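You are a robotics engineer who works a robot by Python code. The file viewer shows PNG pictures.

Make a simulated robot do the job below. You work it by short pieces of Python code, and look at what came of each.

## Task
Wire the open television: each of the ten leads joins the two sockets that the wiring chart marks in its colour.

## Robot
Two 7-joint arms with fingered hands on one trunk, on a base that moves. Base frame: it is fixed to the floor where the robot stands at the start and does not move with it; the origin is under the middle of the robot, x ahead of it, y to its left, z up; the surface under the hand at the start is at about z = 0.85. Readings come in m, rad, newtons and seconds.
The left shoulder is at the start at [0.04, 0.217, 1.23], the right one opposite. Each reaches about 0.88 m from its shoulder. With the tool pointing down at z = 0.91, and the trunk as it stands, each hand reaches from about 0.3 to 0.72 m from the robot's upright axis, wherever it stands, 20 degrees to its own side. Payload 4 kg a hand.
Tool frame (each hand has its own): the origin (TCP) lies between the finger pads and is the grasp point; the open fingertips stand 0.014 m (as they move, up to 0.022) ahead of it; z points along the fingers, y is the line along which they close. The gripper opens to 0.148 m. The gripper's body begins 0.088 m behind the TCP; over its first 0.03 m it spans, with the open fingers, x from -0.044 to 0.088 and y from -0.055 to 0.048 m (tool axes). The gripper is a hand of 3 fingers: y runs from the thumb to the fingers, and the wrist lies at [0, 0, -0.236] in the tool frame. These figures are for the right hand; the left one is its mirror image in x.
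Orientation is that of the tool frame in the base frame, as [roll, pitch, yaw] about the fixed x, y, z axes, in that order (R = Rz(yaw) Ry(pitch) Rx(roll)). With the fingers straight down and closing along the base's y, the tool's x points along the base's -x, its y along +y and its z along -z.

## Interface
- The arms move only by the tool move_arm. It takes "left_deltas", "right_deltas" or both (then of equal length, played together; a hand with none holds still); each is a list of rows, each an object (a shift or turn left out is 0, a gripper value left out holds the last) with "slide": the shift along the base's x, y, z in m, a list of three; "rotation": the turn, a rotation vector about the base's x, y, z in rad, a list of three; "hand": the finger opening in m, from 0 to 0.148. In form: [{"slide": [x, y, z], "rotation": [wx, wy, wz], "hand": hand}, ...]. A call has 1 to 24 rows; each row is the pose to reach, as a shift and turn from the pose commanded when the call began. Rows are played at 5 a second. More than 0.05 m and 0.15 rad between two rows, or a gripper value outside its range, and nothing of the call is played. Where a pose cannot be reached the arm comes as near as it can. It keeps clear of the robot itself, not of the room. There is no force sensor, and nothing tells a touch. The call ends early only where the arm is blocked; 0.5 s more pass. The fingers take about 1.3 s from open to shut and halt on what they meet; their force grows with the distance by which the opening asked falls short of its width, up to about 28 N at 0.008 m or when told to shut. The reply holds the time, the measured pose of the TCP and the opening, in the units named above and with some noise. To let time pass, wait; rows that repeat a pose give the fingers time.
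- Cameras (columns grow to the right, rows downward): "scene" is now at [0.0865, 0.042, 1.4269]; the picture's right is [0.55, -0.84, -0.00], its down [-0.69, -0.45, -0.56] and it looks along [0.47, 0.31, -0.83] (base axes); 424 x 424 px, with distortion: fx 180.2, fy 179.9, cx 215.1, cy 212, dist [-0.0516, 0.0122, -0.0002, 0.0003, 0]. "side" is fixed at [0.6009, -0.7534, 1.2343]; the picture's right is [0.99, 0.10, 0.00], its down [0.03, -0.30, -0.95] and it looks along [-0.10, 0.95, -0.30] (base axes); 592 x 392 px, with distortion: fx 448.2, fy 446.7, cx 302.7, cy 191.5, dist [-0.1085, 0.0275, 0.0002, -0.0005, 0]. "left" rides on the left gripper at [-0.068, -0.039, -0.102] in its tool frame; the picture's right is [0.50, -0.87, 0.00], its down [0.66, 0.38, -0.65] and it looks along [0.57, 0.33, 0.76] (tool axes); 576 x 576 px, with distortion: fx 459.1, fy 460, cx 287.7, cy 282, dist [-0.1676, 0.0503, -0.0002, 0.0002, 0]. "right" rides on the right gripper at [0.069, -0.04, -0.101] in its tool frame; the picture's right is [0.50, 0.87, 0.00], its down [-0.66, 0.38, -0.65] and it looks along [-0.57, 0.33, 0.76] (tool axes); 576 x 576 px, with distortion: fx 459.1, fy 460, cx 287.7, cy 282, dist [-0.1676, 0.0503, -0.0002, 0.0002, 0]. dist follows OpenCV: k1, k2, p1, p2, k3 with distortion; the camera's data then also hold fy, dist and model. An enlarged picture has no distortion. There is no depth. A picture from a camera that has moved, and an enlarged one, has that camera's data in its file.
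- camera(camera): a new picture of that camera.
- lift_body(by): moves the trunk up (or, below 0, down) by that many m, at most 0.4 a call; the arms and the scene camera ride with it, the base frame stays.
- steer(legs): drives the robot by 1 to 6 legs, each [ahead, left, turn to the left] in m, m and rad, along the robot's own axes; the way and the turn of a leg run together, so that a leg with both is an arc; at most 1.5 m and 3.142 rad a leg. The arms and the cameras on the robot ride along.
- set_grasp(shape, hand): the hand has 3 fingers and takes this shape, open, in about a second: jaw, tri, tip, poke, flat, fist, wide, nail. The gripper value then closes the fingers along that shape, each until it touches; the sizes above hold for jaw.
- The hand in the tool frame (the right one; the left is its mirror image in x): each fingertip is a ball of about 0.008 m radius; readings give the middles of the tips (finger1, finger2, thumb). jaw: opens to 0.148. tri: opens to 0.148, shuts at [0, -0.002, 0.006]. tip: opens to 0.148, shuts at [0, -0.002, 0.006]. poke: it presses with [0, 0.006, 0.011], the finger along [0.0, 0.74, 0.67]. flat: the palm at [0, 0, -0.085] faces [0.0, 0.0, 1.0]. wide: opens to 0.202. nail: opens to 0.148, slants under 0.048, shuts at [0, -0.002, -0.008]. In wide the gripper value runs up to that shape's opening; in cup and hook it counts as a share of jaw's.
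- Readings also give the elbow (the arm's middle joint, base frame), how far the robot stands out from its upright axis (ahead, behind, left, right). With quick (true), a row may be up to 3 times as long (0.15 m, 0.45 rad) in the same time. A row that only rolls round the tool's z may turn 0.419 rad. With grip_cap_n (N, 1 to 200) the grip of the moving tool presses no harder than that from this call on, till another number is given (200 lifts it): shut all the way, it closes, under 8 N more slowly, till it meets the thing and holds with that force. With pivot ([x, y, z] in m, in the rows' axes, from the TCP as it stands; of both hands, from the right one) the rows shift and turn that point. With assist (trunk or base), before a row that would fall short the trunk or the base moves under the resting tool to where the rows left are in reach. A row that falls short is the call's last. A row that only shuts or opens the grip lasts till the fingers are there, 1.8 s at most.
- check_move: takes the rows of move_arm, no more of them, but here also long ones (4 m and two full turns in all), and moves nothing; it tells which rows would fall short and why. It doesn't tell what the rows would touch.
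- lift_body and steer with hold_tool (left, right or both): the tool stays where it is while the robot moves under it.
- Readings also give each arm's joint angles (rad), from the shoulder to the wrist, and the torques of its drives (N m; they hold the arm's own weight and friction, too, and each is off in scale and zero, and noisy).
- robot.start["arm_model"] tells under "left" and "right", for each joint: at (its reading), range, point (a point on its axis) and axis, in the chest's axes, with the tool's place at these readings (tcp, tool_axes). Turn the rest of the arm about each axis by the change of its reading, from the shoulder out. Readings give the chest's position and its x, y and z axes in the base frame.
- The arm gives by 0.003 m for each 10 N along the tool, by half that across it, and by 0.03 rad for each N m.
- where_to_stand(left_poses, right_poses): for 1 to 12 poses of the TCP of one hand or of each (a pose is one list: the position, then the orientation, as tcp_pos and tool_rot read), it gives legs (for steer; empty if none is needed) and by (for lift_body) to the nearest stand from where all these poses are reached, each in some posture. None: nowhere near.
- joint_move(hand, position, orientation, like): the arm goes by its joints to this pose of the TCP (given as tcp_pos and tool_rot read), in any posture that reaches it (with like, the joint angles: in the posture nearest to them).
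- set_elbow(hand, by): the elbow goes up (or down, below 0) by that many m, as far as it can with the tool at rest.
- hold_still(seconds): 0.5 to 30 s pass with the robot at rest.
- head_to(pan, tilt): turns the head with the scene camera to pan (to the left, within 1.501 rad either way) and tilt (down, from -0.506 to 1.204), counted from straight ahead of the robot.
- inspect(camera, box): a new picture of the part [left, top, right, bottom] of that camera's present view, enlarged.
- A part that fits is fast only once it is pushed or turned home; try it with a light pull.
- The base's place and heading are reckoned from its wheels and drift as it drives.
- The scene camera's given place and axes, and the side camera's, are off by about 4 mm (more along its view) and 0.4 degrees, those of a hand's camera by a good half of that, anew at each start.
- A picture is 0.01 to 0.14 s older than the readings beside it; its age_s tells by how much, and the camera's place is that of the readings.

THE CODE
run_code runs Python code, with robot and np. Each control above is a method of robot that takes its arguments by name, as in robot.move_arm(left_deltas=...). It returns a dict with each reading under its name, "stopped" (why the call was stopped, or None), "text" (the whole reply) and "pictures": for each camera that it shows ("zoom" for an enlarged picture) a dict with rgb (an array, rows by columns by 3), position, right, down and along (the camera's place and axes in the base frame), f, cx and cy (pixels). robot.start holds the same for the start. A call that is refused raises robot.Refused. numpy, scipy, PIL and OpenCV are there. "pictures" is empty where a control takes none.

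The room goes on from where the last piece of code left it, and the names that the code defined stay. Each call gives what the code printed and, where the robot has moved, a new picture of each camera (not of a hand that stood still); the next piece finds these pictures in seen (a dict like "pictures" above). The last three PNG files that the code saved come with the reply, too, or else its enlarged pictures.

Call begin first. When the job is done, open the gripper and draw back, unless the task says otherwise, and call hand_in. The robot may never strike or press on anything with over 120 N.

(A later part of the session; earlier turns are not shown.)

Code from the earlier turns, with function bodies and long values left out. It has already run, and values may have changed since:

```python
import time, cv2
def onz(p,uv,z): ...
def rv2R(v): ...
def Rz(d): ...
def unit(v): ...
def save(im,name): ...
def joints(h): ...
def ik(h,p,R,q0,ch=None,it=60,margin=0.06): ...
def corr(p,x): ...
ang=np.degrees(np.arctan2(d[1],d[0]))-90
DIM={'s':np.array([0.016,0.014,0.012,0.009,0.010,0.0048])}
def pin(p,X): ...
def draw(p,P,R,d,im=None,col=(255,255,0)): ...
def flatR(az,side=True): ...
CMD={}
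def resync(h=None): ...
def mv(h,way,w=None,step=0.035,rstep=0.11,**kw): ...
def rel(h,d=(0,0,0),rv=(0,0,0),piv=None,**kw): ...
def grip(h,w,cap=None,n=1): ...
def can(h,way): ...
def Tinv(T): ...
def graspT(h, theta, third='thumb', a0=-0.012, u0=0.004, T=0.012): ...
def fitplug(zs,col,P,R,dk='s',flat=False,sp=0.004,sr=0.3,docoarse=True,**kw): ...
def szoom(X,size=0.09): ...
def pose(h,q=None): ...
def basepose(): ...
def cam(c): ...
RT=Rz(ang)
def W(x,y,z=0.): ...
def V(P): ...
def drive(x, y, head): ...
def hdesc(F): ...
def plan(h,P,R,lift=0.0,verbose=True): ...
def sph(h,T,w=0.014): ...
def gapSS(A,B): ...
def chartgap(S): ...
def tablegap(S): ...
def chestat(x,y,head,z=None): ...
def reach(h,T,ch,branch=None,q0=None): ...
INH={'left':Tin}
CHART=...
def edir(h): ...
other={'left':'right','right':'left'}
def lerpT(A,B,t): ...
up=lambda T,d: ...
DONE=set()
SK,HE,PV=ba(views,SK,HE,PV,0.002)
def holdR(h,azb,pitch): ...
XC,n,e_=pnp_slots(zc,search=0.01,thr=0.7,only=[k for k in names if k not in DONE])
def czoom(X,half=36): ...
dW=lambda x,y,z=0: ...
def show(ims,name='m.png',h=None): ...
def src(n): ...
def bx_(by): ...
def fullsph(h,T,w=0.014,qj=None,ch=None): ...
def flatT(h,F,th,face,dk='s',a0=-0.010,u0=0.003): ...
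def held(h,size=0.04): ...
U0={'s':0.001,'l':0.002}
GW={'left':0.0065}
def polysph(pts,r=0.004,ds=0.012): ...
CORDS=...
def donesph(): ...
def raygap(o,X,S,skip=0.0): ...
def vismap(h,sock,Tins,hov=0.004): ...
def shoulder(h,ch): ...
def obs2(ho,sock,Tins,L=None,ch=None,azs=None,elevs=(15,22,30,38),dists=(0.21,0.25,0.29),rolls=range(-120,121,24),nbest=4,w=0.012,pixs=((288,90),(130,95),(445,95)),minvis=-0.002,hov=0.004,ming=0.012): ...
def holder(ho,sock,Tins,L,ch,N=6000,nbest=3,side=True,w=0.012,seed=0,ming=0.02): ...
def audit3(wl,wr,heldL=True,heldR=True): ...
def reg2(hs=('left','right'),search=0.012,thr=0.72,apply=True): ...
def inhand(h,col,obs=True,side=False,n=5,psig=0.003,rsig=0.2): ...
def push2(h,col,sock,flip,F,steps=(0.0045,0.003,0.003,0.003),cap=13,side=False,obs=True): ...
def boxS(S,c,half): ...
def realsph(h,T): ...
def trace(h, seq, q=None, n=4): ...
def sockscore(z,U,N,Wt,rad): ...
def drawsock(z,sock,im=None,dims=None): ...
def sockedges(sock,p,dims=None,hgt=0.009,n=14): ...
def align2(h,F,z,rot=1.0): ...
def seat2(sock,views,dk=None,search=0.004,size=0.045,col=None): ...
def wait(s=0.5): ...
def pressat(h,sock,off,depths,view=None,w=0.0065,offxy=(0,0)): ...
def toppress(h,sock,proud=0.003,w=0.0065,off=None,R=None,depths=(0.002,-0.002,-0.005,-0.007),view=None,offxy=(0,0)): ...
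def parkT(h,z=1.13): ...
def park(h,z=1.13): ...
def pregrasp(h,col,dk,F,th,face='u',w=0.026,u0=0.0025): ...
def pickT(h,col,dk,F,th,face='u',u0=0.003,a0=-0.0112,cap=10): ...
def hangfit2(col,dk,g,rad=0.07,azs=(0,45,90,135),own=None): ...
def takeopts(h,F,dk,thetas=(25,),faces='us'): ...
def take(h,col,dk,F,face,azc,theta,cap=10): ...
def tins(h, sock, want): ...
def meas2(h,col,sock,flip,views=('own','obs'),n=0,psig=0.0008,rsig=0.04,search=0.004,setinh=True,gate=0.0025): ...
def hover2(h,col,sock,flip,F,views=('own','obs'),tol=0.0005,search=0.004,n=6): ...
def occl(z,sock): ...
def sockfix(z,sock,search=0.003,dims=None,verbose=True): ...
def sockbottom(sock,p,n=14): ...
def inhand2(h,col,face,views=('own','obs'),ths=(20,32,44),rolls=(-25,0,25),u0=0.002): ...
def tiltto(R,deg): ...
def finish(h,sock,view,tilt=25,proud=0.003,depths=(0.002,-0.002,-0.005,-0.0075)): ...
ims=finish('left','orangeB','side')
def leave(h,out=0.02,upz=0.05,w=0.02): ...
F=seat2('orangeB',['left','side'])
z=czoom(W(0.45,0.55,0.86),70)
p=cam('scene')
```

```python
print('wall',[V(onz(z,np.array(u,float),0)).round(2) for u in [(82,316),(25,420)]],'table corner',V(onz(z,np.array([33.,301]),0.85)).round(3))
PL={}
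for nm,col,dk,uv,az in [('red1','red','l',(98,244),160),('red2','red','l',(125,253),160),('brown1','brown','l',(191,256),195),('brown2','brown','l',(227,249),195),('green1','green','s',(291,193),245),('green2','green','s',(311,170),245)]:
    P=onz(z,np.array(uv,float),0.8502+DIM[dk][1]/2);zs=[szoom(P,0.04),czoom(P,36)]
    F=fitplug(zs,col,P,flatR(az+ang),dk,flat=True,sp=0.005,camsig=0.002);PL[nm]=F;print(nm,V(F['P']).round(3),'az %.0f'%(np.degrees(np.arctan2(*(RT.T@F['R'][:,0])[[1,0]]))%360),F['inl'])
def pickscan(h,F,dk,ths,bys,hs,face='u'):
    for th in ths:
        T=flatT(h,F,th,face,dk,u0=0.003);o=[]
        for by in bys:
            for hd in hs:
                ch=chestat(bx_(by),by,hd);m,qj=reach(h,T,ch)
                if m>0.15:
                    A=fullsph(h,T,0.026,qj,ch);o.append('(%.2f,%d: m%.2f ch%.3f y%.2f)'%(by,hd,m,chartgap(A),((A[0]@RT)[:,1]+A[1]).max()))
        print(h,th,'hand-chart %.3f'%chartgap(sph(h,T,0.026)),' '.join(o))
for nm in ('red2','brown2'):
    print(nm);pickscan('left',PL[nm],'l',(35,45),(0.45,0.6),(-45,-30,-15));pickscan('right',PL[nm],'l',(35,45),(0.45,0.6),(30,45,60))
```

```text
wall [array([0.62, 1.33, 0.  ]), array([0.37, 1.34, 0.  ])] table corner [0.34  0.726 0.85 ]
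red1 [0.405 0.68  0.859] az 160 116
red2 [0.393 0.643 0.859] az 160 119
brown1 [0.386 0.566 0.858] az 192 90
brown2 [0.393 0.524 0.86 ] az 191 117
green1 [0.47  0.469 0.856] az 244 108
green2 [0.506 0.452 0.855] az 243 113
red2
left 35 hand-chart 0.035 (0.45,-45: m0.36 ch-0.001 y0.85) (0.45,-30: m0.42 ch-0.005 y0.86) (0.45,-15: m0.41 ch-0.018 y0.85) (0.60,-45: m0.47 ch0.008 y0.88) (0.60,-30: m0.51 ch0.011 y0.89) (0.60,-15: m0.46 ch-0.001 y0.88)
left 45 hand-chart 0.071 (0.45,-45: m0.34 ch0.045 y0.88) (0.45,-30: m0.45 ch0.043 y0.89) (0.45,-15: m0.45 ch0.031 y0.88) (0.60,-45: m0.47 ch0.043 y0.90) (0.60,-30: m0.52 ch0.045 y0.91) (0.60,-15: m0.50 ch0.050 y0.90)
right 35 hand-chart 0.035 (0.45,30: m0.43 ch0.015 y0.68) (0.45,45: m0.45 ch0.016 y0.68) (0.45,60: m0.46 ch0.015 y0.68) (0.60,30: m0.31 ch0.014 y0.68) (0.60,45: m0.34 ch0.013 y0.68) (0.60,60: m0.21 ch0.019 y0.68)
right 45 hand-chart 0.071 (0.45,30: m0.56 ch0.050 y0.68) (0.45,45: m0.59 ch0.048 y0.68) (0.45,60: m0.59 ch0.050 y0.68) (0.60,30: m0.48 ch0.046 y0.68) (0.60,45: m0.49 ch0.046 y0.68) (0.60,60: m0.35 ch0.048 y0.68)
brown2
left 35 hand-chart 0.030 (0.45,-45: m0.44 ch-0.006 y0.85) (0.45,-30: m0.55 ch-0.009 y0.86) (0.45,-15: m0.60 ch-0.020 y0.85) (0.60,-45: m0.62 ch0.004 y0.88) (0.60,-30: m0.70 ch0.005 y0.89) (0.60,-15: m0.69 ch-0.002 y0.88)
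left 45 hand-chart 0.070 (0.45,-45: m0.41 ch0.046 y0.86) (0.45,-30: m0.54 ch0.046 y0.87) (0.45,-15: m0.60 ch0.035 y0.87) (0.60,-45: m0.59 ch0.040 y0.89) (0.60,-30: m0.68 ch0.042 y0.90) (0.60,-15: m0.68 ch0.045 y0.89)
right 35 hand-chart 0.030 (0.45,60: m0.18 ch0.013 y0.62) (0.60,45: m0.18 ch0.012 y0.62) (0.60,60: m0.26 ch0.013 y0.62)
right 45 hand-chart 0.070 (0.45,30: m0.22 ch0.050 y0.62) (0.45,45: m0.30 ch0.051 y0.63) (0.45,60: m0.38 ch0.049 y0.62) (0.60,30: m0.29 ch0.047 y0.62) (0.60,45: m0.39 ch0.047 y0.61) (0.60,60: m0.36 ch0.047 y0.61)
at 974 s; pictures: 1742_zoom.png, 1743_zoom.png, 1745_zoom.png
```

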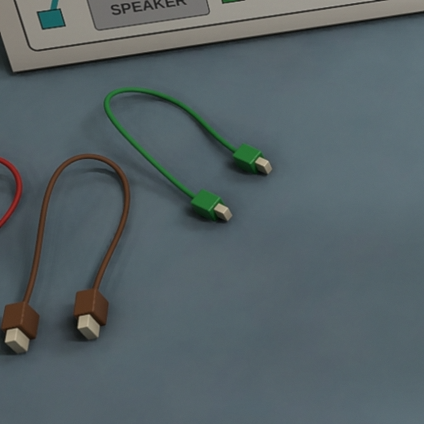

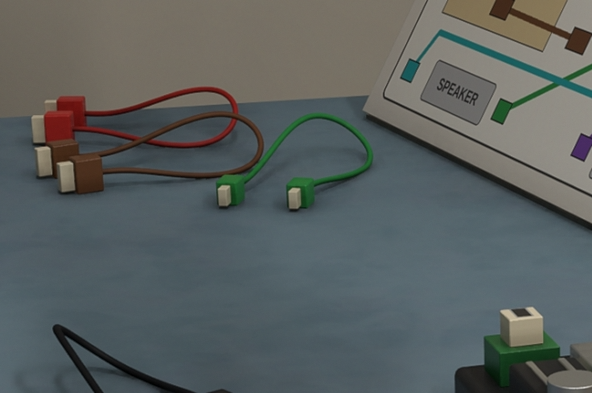

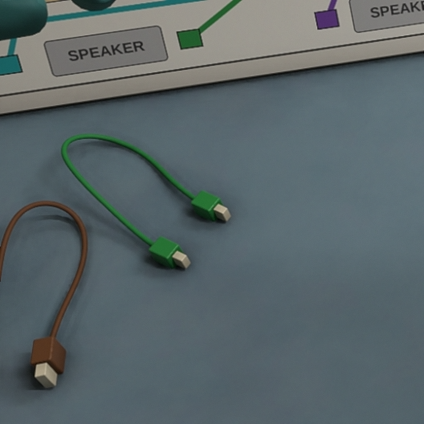

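```python
T=flatT('right',PL['red2'],39,'u','l',u0=0.003);ch=chestat(bx_(0.48),0.48,40)
for dz in (0,0.03,0.09):
    m,qj=reach('right',up(T,dz),ch);print(round(m,2),qj.round(2),chartgap(fullsph('right',up(T,dz),0.026,qj,ch)))
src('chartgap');print([V(c).round(3) for c in CHART] if np.ndim(CHART)==2 else CHART)
drive(bx_(0.48),0.48,40)
print(V(CMD['left'][0]),V(CMD['right'][0]),[chartgap(fullsph(h,CMD[h])) for h in CMD])
z=czoom(W(0.47,0.58,0.86),70);im=z['rgb'].copy()
for c in (CHART if np.ndim(CHART)==2 else []):
    u=pin(z,c);cv2.circle(im,(int(u[0]),int(u[1])),4,(255,0,0),1)
for k,F in PL.items():im=draw(z,F['P'],F['R'],DIM['s' if 'green' in k else 'l'],im)
save(im,'a.png')
```

```text
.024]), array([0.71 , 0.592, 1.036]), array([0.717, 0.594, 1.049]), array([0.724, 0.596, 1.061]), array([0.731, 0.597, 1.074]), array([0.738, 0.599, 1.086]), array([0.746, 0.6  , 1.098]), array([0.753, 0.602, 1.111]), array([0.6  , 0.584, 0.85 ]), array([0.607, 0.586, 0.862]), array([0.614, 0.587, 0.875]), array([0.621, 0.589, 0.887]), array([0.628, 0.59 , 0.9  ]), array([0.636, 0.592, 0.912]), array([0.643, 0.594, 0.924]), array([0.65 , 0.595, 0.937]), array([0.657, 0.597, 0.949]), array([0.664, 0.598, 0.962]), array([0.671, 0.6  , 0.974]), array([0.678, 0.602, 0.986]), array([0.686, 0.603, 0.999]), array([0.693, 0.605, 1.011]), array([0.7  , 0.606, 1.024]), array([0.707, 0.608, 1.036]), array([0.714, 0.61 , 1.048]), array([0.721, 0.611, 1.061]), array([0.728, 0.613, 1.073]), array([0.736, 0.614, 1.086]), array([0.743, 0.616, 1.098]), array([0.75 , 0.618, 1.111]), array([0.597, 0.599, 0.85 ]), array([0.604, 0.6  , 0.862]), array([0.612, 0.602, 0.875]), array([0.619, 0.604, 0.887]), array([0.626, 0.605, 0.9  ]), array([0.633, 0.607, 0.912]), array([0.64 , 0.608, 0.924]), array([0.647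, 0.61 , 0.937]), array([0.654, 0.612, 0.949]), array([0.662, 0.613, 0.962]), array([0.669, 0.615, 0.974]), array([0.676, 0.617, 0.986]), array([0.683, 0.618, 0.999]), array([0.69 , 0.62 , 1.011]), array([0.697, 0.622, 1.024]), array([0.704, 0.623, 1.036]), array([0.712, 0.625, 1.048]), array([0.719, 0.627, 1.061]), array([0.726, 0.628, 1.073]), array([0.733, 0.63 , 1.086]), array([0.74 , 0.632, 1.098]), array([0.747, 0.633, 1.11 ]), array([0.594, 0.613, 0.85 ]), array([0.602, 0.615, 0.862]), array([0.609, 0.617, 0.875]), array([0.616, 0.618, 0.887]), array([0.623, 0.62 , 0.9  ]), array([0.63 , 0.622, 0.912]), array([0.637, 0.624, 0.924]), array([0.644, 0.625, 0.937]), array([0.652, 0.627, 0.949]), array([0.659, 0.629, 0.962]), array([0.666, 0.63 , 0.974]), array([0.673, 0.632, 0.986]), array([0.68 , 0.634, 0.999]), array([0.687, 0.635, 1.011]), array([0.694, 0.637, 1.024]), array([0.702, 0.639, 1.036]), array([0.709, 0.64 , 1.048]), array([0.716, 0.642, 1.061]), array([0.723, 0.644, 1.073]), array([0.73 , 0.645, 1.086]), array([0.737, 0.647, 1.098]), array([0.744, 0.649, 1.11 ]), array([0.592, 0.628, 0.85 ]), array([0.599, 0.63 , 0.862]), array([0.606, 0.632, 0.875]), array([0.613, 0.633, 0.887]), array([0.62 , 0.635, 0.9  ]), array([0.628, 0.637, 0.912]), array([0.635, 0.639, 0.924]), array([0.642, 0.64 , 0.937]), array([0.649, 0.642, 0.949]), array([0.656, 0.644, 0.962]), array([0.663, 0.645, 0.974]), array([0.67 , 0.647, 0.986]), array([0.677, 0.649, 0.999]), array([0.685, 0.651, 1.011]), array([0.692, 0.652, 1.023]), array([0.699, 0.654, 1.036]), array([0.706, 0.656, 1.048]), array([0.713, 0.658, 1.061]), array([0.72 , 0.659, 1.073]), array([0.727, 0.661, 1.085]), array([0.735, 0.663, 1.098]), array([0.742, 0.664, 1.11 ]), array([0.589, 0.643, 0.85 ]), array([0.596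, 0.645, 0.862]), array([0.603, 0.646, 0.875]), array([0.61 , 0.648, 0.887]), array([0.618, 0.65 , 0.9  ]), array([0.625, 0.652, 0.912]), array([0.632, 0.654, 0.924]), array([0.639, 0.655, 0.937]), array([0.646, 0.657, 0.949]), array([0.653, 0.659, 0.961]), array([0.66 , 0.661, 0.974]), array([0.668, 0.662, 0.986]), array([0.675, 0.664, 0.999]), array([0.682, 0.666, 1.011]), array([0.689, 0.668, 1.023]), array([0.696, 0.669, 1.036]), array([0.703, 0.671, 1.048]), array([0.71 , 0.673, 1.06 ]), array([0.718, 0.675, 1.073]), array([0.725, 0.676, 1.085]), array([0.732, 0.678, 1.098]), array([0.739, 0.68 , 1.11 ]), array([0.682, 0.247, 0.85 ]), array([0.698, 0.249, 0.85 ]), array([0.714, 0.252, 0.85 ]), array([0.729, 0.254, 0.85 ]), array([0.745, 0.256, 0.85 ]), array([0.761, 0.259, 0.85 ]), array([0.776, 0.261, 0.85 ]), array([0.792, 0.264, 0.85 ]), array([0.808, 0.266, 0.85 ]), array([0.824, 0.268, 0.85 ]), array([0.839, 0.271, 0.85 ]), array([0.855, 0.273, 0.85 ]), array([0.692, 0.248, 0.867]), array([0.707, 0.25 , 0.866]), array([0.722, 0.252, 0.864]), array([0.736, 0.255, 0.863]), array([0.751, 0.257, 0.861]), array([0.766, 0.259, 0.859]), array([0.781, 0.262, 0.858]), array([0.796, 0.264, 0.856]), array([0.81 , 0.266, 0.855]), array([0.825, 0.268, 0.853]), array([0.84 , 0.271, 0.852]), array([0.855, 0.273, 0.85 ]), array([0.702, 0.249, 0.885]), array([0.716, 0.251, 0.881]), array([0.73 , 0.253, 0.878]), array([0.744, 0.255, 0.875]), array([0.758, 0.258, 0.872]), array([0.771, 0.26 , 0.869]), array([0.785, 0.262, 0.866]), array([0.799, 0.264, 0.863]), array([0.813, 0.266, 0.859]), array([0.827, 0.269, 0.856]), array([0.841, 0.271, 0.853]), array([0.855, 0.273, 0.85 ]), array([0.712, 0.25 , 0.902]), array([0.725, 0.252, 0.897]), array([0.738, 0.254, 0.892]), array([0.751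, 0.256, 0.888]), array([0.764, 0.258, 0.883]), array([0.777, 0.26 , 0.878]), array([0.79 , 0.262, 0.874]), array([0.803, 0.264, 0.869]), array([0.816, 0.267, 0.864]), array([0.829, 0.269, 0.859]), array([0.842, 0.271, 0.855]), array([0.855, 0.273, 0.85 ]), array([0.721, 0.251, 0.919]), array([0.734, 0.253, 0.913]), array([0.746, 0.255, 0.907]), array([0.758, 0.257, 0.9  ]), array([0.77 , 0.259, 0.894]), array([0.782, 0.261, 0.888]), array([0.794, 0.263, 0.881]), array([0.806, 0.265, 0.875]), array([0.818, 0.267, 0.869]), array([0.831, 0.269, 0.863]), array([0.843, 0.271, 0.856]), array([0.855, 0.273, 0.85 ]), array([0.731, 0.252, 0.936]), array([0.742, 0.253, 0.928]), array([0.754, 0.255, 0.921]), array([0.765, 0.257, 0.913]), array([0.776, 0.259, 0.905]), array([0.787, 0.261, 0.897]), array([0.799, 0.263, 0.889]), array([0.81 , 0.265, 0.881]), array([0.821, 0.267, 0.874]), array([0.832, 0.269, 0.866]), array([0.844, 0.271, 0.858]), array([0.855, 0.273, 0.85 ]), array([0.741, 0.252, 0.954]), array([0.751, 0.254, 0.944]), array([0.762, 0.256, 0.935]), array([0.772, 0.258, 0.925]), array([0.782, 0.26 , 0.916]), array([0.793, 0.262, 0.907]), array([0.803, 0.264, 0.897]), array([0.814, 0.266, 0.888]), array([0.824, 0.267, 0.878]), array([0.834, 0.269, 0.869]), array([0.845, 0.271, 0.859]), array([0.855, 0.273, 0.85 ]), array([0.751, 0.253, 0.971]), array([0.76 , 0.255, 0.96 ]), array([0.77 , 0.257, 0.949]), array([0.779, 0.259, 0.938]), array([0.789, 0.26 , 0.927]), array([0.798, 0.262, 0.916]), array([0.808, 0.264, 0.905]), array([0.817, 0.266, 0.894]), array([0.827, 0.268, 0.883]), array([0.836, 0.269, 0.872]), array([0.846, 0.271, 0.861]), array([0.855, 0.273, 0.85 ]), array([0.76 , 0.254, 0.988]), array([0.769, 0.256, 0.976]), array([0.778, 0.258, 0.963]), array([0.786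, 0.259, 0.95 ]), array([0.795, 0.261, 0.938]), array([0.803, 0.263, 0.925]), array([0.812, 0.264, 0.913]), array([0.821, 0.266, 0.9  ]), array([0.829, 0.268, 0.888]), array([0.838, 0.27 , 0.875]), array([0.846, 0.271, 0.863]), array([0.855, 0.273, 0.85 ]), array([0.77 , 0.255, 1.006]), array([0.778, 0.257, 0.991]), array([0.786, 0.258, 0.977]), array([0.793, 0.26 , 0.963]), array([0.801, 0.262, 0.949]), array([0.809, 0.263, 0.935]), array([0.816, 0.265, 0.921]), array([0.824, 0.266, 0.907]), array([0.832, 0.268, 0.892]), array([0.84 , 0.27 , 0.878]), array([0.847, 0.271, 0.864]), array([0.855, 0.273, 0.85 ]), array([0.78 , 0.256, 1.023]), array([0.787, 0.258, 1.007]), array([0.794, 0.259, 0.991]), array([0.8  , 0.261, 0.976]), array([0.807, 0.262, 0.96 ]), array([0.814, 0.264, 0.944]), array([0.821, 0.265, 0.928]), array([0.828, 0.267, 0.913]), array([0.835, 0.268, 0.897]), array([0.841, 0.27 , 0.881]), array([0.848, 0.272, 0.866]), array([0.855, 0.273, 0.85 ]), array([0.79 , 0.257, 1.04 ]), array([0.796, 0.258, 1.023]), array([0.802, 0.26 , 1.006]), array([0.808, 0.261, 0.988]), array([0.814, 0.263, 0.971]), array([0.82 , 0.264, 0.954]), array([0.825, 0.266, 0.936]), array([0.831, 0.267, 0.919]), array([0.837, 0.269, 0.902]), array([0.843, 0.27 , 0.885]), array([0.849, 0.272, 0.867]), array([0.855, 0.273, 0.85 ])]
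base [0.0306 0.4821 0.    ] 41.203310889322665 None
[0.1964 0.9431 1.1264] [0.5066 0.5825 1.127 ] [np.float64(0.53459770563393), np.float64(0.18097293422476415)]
at 979 s; pictures: scene, right, left, side, a.png
```

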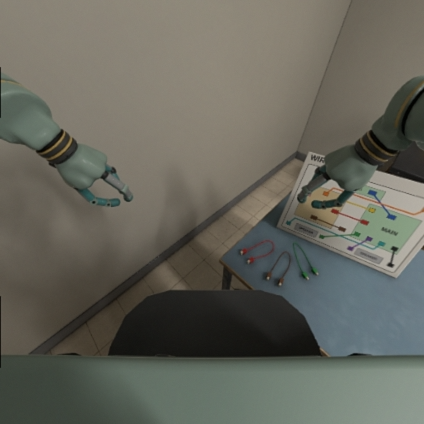

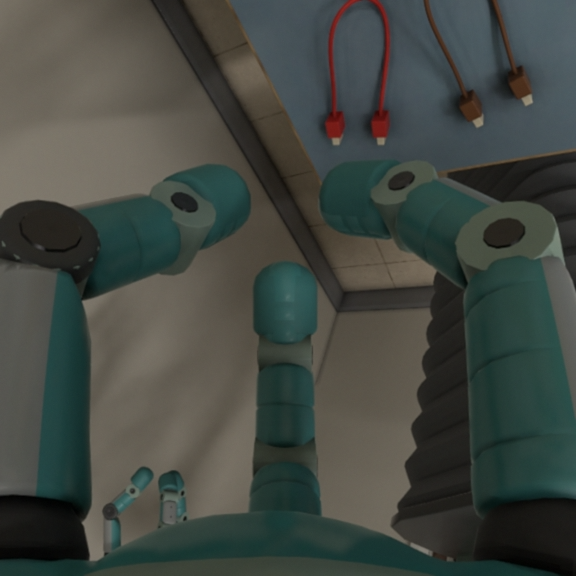

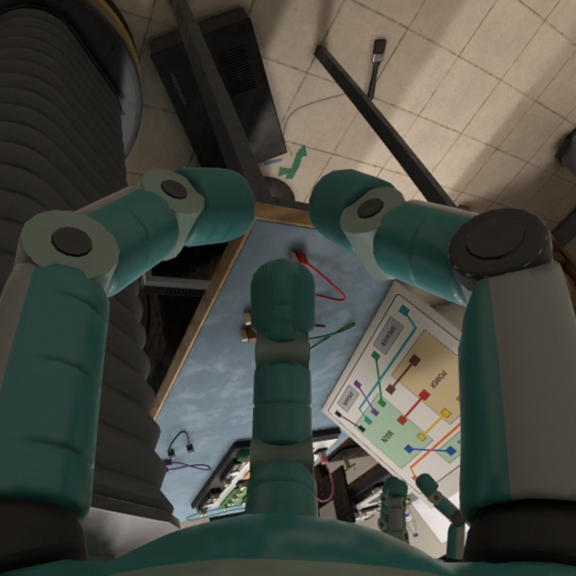

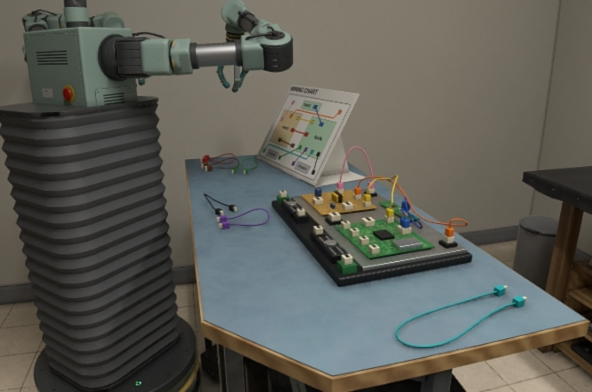

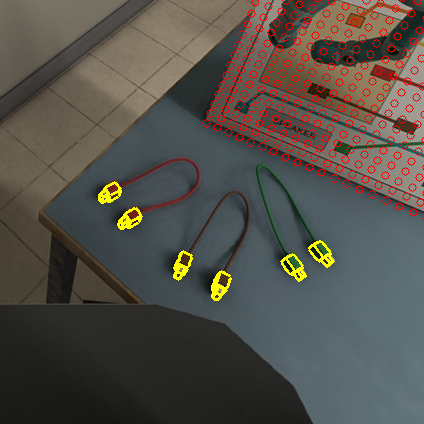

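```python
def waygap(h,way,w=0.026):
    q=joints(h);cur=CMD[h];g=[9,9,9]
    for T in way:
        for t in (0.5,1):
            Tt=lerpT(cur,T,t);q,ok=ik(h,*Tt,q,it=25);A=fullsph(h,Tt,w,q)
            g=np.minimum(g,[chartgap(A),tablegap((A[0][27:],A[1][27:])),gapSS(A,fullsph(other[h],CMD[other[h]]))])
        cur=T
    print('chart %.3f table %.3f other %.3f'%tuple(g),q.round(2));return g
T=flatT('right',PL['red2'],39,'u','l',u0=0.003)
w_,q1=plan('right',T[0]+[0,0,0.09],T[1]);g=waygap('right',w_+[up(T,0.03),T])
if g[0]>0.015:
    F=pregrasp('right','red','l',PL['red2'],39);show(F['ims'],h=480);print(chartgap(fullsph('right',CMD['right'])))
```

```text
chart 0.026 table 0.058 other 0.340 [ 1.09  0.84 -1.52  1.66  2.53 -1.32 -0.14]
P [0.09   0.7507 0.8585] az -172.5 el -0.2 u [-0.004 -0.002  1.   ] inl 53/63 med 0.046 [0.3951 0.6446 0.8585] [ 1.14   0.885 -1.501  1.709  2.569 -1.377 -0.091]
0.031138047774015885
at 986 s; pictures: scene, right, side, m.png
```

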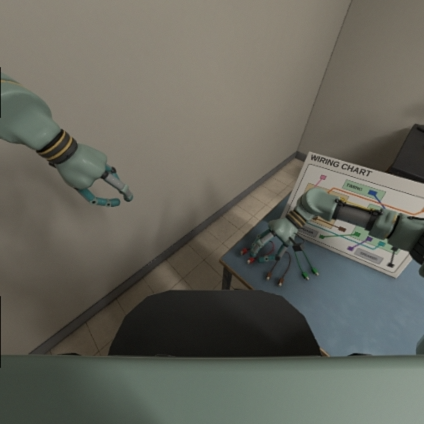

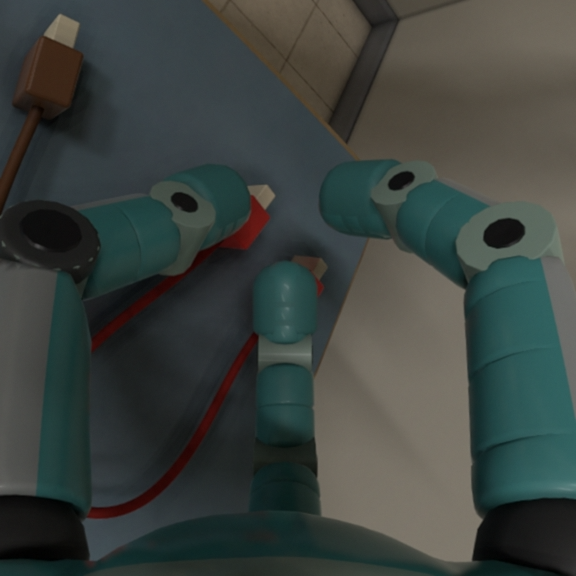

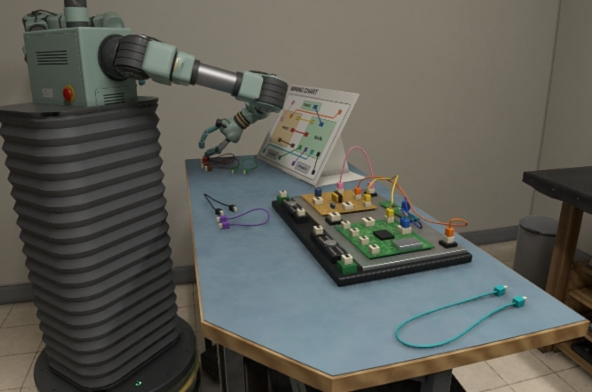

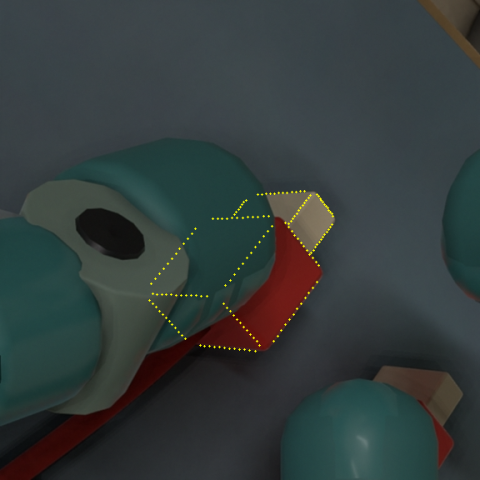

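```python
F=pickT('right','red','l',F,38,u0=0.004,a0=-0.012,cap=8)
if F['ok']:
    INH['right']=Tinv(graspT('right',38,'f1',a0=-0.012,u0=0.004,T=0.0118))
    U0['l']=0.004;Fh=inhand2('right','red','u',views=('own',),ths=(15,25,35),rolls=(0,));show(F['ims']+Fh['ims'],h=480)
```

```text
P [0.089  0.751  0.8583] az -172.7 el -0.2 u [-0.003 -0.006  1.   ] inl 64/72 med 0.034 [ -4.3   4.6 -15.8]
P [0.0896 0.7518 0.8589] az -172.6 el -0.5 u [-0.016  0.046  0.999] inl 70/79 med 0.041 [-3.6 -0.4 -6.4]
P [0.0904 0.7529 0.8586] az -172.0 el -0.2 u [-0.019  0.105  0.994] inl 78/78 med 0.033 [-0.7 -1.  -2.4]
  err [-0.5  2.5 -0.8]
P [0.0892 0.7568 0.86  ] az -171.9 el 1.4 u [-0.031  0.375  0.926] inl 74/80 med 0.041 [-0.5  2.5 -0.8]
  err [-0.2  2.3  1.1]
P [0.09   0.7557 0.8605] az -172.1 el 1.5 u [-0.039  0.449  0.892] inl 77/85 med 0.042 [-0.2  2.3  1.1]
[  5.8   3.    4.2 -11.    7.1   5.5   0.5 -14.2   6.3] 0.0109
[23, 16, 15, 15, 14, 8] vs nominal30: dP(a,u,s) [ 1.7 -1.1  1.5] dR [-4.1  8.8  9.7] theta 40
at 997 s; pictures: scene, right, side, m.png
```

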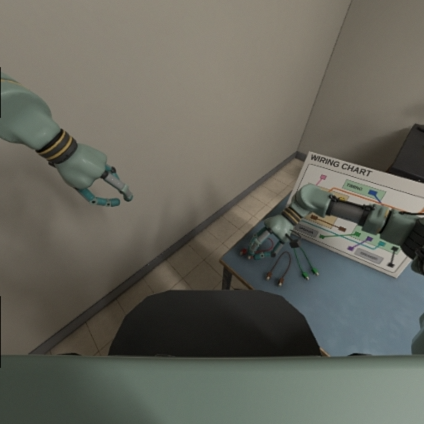

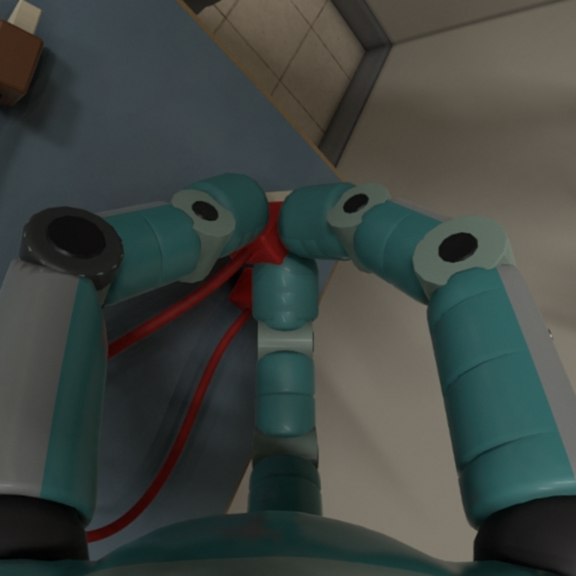

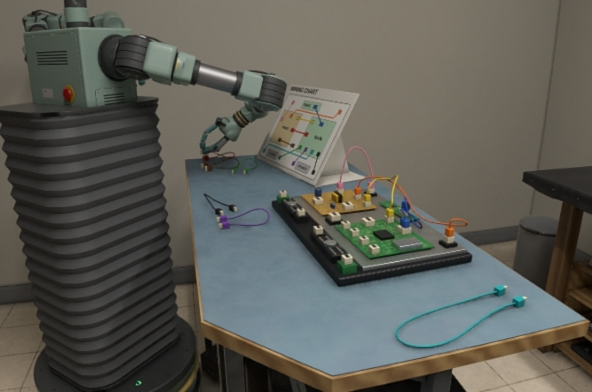

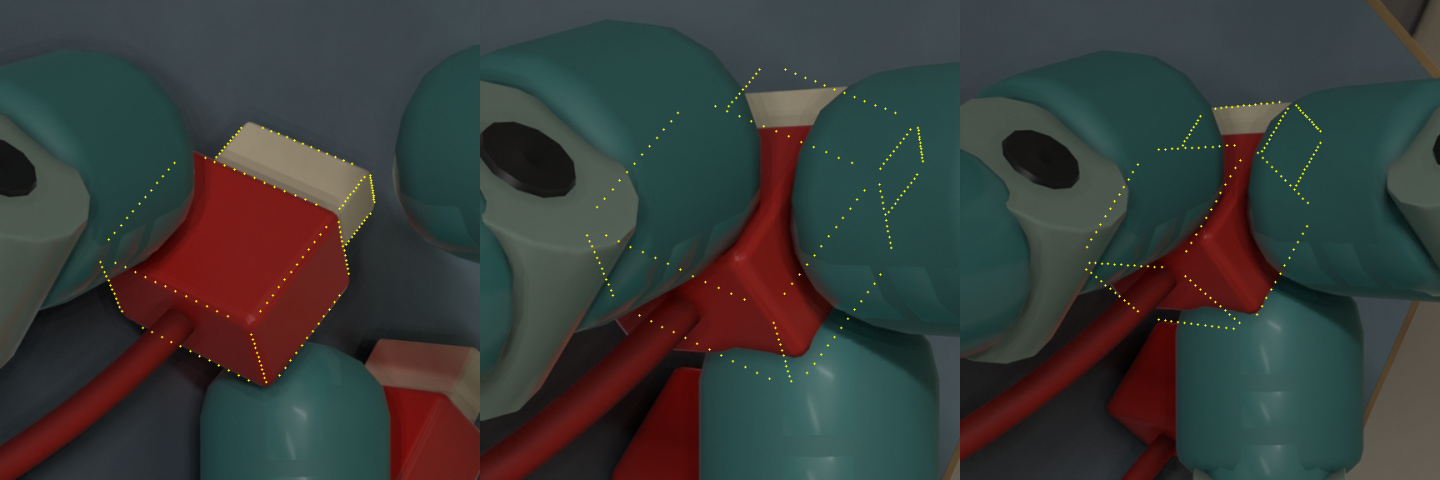

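```python
def relT(x,y,z,h,azb,pitch):
    P,a=basepose();return np.r_[P,0]+Rz(a)@np.array([x,y,z]),holdR(h,azb+a-ang,pitch)
grip('right',GW['right'],cap=7)
P0,R0=CMD['right'];Th=relT(0.46,-0.07,1.25,'right',-55,-5)
way=[(P0+dW(-0.005,0,0.2),R0),Th];g=waygap('right',way,0.012);print(can('right',way))
if g[0]>0.015:
    mv('right',way,step=0.025,verbose=False);print(joints('right'))
    drive(bx_(-0.1),-0.1,3);wait(3);reg2(['left'])
    F=hangfit2('red','l',CMD['right'][0]+dW(0.03,-0.03,-0.22),rad=0.08);takeopts('left',F,'l',thetas=(24,30),faces='u');show(F['ims']+[held('right')],h=400)
```

```text
chart 0.057 table 0.086 other 0.213 [ 0.9   0.08  0.07  1.35  2.8  -2.32  1.19]
(False, 'right hand would fall short: row 2 (row 2: joint 5 at its end (1 is at the shoulder); short by 0.166 m and 0.733 rad; another posture of the arm reaches the last pose; with assist the robot looks for a place from which the rows are in reach)')
right at [0.099  0.7571 1.1064] err mm [  20.5  -84.9 -143.6] deg [  7.3 -42.   -2.7] w 0.0113
[ 1.244  0.826 -0.986  1.822  2.864 -1.873  0.574]
base [-0.0173 -0.1006  0.    ] 1.7838145843220197 None
reg2 ['l:blackB', 'l:greenA', 'l:brownB', 'l:redB', 'l:tealB', 'l:greenB', 'l:brownA', 'l:redA'] shift [0.9 1.7] yaw -0.17 res 0.2
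[149, 33, 52, 42, 70] P(tv) [ 0.4174 -0.2513  0.8864] saz 5.6 a [ 0.008 -0.005 -1.   ] inl 149/228 med 0.102 u az 96 s az 6
u 24 az 96 cost 0.47 margin 0.47 gap -0.043 cord -0.029
u 30 az 96 cost 0.46 margin 0.53 gap -0.020 cord -0.044
at 1009 s; pictures: scene, right, left, side, m.png
```

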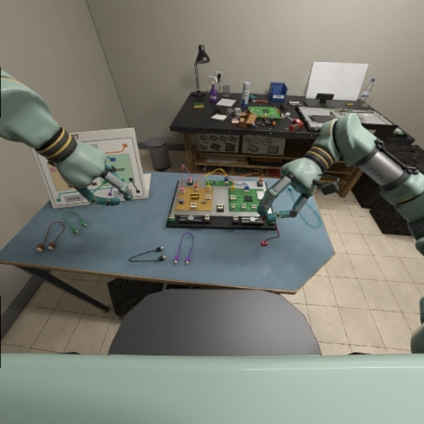

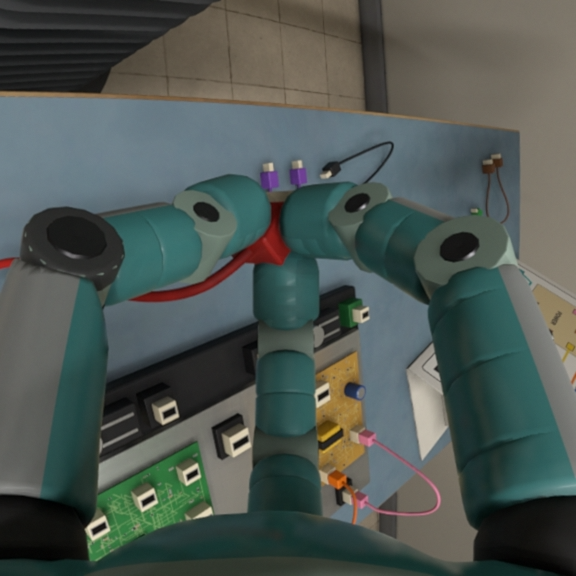

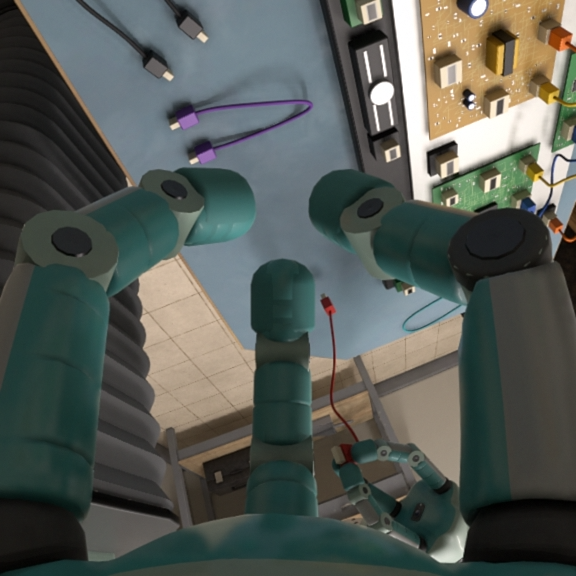

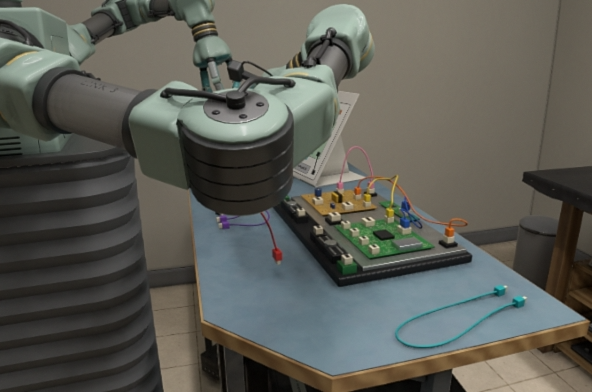

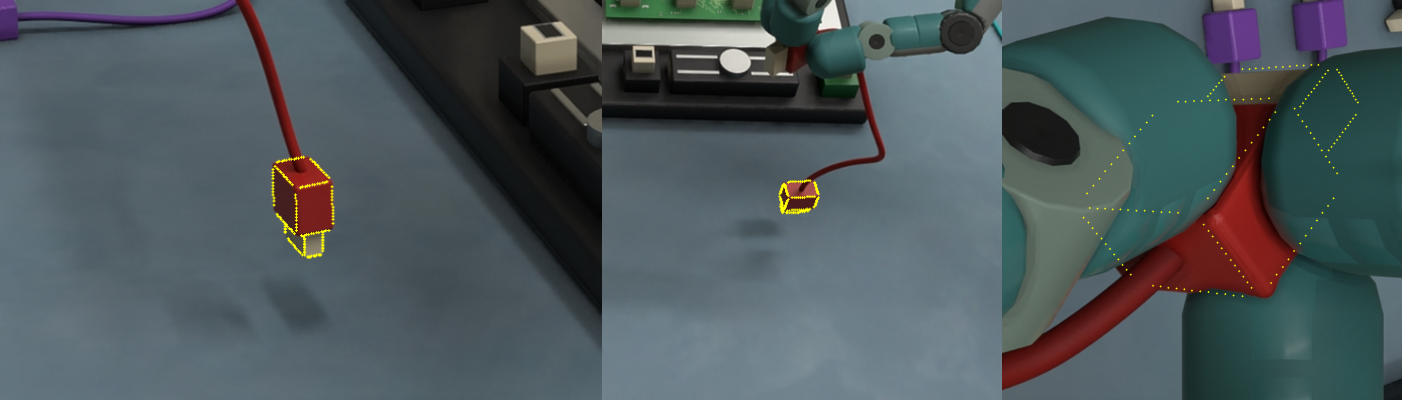

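```python
resync('right');print(V(CMD['right'][0]),RT.T@CMD['right'][1][:,2],joints('right'))
for azb in (335,305,280,255,235):
    o=[]
    for pitch in (35,20,5,-10):
        T=(W(0.45,-0.15,1.24),holdR('right',azb,pitch));q=joints('right');good=True
        for t in np.linspace(0.2,1,5):
            q,ok=ik('right',*lerpT(CMD['right'],T,t),q,it=30);good&=ok
        c=can('right',[T])[0]
        o.append('%d:%s%s %s'%(pitch,'ok' if good else 'no','+' if c else '-',q[4:].round(1)))
    print(azb,'  '.join(o))
```

```text
[ 0.3775 -0.2082  1.1048] [-0.4377  0.6603 -0.6103] [ 1.244  0.826 -0.988  1.822  2.864 -1.873  0.572]
335 35:no- [ 2.8 -2.1  0.3]  20:no- [ 2.8 -2.   0.5]  5:no- [ 2.8 -2.1  0.7]  -10:no- [ 2.8 -2.5  1.3]
305 35:no- [ 2.8 -1.9  0.7]  20:no- [ 2.8 -2.   0.8]  5:no- [ 2.8 -2.1  0.9]  -10:no- [ 2.8 -2.1  1. ]
280 35:no+ [ 2.6 -1.8  1.1]  20:no+ [ 2.6 -1.7  1. ]  5:no+ [ 2.6 -1.5  0.8]  -10:no- [ 2.6 -1.8  1. ]
255 35:ok+ [ 2.2 -1.3  1.4]  20:ok+ [ 2.1 -1.   1.2]  5:ok+ [ 2.  -0.7  1. ]  -10:ok+ [ 2.1 -0.5  0.6]
235 35:ok+ [ 1.8 -1.3  2. ]  20:ok+ [ 1.5 -1.1  2. ]  5:ok+ [ 1.1 -0.9  2. ]  -10:ok+ [ 0.9 -0.7  1.7]
at 1009 s; pictures: scene, side
```

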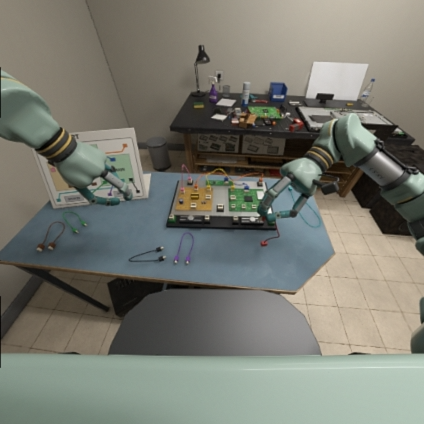

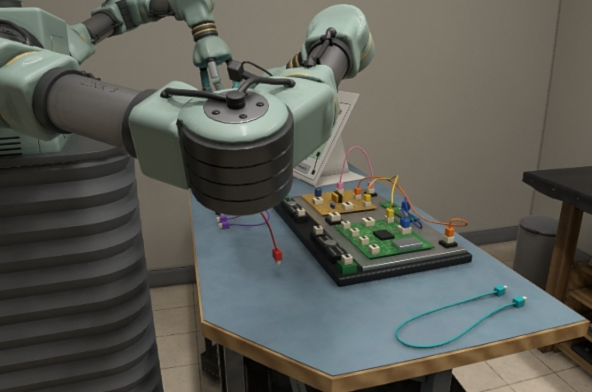

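```python
import inspect as _i, types
names=[k for k,v in globals().items() if isinstance(v,types.FunctionType)]
import os
print(os.getcwd(),os.listdir('.'))
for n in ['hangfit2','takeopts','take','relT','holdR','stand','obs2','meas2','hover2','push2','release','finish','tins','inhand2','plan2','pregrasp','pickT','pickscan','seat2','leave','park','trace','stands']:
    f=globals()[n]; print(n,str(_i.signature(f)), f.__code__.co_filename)
print(V(CMD['right'][0]),V(CMD['left'][0]),basepose())
for azb in (235,245,255,265):
  for pitch in (5,20,35):
    for z in (1.2,1.24):
      print(azb,pitch,z,can('right',[(W(0.42,-0.18,1.16),None),(W(0.45,-0.15,z),holdR('right',azb,pitch))]))
```

```text
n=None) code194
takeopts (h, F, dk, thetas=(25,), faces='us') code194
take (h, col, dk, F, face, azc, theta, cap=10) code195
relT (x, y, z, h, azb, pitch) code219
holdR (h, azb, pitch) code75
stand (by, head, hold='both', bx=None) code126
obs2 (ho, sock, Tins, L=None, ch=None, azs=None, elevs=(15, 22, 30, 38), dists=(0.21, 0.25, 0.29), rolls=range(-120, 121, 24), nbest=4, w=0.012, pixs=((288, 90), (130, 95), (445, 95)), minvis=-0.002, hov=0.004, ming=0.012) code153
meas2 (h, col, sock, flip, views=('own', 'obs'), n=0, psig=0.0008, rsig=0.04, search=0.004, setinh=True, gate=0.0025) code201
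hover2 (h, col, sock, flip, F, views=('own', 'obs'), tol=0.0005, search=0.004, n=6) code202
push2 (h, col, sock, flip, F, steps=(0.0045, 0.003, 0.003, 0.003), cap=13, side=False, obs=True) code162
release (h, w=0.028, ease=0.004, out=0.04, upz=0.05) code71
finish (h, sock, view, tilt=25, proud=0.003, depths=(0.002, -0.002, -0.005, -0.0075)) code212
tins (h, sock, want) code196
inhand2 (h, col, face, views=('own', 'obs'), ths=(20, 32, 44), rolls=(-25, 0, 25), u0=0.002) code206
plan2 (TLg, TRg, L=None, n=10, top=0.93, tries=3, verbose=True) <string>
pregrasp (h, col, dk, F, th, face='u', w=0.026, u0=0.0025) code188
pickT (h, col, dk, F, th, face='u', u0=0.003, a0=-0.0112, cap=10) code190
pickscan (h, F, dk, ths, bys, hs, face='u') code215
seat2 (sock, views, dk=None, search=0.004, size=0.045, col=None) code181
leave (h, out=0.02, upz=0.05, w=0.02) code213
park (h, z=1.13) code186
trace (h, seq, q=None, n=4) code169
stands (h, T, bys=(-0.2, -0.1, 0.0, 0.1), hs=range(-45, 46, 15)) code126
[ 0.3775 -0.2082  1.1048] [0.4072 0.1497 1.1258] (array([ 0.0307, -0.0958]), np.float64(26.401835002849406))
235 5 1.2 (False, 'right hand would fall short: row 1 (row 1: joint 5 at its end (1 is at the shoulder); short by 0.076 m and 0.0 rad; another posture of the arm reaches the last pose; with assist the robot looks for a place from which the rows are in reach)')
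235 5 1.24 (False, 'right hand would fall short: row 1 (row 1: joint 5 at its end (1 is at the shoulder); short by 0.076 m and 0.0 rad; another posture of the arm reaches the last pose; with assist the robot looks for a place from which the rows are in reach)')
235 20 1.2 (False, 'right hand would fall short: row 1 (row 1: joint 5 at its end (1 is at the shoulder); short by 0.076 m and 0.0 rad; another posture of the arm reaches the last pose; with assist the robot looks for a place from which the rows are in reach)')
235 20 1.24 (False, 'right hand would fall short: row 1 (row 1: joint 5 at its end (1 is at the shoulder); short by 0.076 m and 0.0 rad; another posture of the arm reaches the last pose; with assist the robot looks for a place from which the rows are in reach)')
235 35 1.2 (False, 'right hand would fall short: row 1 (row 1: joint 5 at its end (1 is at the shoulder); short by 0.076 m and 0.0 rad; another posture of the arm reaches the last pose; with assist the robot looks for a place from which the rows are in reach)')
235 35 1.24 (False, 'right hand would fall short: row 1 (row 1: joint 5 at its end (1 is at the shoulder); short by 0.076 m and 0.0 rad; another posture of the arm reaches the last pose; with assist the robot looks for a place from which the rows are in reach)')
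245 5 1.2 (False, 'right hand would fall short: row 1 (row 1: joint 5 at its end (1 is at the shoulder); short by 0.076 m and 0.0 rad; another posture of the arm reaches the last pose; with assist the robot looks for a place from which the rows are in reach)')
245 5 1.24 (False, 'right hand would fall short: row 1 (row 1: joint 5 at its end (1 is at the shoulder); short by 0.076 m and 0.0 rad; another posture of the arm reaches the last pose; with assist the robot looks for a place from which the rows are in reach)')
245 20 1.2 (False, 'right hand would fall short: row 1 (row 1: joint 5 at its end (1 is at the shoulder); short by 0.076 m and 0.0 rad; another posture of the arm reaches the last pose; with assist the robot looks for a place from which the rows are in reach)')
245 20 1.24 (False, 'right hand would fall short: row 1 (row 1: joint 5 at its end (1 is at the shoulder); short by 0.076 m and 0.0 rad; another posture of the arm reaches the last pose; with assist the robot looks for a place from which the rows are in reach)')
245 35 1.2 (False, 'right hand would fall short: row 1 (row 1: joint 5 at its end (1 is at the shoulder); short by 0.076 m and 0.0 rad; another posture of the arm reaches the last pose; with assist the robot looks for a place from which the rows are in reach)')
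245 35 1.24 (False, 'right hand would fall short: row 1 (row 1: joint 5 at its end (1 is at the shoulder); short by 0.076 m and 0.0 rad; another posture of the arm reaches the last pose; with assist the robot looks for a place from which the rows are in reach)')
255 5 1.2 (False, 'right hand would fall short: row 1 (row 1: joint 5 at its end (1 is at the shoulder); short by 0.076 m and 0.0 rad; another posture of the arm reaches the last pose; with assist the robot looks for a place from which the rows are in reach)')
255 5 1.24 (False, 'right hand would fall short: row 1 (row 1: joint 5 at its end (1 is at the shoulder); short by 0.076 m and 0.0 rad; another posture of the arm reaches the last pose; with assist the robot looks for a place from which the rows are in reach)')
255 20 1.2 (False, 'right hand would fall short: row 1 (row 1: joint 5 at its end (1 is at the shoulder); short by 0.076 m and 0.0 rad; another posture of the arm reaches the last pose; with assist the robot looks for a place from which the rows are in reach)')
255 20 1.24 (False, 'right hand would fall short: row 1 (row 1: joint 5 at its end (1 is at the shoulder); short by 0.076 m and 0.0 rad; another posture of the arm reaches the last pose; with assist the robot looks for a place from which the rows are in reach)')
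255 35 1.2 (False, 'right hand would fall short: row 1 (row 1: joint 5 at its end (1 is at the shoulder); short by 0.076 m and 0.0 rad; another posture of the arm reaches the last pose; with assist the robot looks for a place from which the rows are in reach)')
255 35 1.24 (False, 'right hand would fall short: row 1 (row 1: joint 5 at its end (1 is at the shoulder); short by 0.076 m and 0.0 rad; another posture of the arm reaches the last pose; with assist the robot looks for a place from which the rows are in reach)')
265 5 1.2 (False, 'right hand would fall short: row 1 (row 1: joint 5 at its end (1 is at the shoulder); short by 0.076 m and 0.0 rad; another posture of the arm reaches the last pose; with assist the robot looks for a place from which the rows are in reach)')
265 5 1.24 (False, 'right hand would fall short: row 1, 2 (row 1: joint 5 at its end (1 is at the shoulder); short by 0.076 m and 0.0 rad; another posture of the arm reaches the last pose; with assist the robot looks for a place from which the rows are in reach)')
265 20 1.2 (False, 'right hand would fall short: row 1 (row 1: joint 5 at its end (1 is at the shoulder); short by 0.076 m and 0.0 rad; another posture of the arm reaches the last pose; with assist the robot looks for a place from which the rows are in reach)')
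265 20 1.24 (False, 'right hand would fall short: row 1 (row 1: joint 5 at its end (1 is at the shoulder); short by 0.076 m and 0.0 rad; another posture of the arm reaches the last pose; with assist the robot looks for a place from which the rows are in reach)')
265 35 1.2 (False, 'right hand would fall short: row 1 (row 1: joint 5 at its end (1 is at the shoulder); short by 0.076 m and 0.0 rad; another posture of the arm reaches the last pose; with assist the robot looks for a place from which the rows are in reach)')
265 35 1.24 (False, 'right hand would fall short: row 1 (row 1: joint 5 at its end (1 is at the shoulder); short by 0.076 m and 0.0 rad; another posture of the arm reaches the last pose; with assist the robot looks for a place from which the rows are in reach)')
at 1009 s; pictures: scene, side
```

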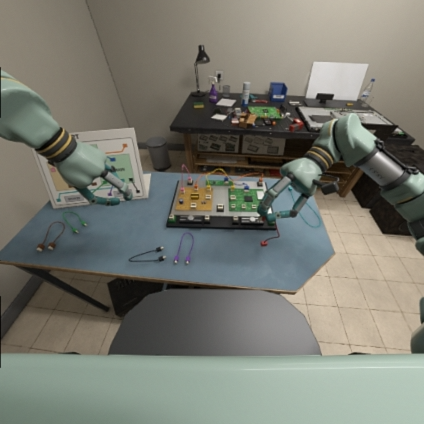

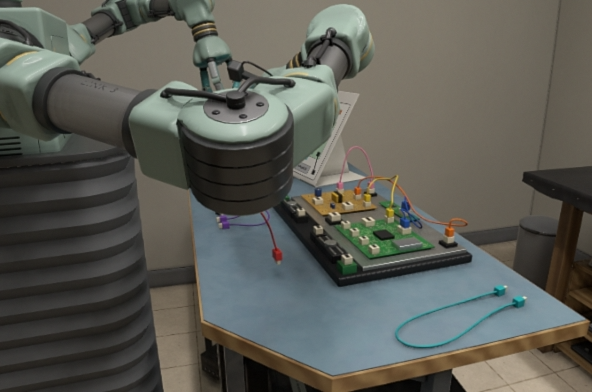

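```python
for azb in (235,245,255,265):
  for pitch in (5,20,35):
      T=(W(0.45,-0.15,1.24),holdR('right',azb,pitch))
      way=[lerpT(CMD['right'],T,t) for t in np.linspace(0.125,1,8)]
      ok,t=can('right',way)
      print(azb,pitch,ok,t[:150] if not ok else '')
```

```text
235 5 True 
235 20 True 
235 35 True 
245 5 True 
245 20 True 
245 35 True 
255 5 True 
255 20 True 
255 35 True 
265 5 True 
265 20 True 
265 35 True
at 1009 s; pictures: scene, side
```

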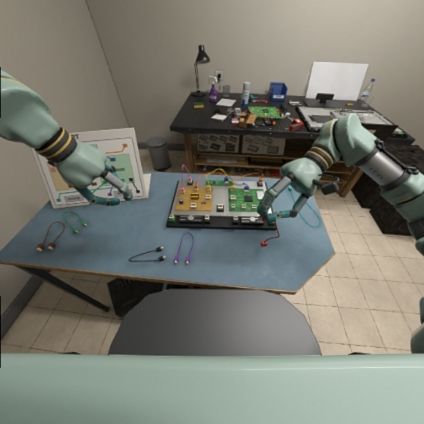

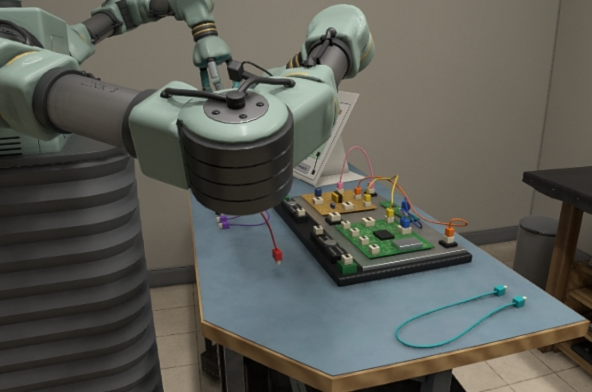

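```python
T=(W(0.44,-0.15,1.25),holdR('right',255,15))
way=[lerpT(CMD['right'],T,t) for t in np.linspace(0.125,1,8)]
ok,t=can('right',way)
if ok:
    mv('right',way,step=0.02,rstep=0.07); wait(3)
    print(joints('right'))
    F=hangfit2('red','l',W(0.47,-0.17,1.03))
    print(V(F['P']),hdesc(F))
```

```text
right at [0.4631 0.0457 1.2511] err mm [ 0.7 -1.6  1.1] deg [-0.1 -0.3  0.1] w 0.0115
[ 1.271  0.944 -0.819  2.178  2.059 -0.909  1.19 ]
[112, 115, 42, 48, 108] P(tv) [ 0.4378 -0.192   1.0212] saz 8.4 a [-0.001  0.012 -1.   ] inl 115/209 med 0.128 u az 98 s az 8
[ 0.4378 -0.192   1.0212] P(tv) [ 0.4378 -0.192   1.0212] saz 8.4 a [-0.001  0.012 -1.   ] inl 115/209 med 0.128
at 1017 s; pictures: scene, right, side, 1859_zoom.png, 1860_zoom.png, 1862_zoom.png
```

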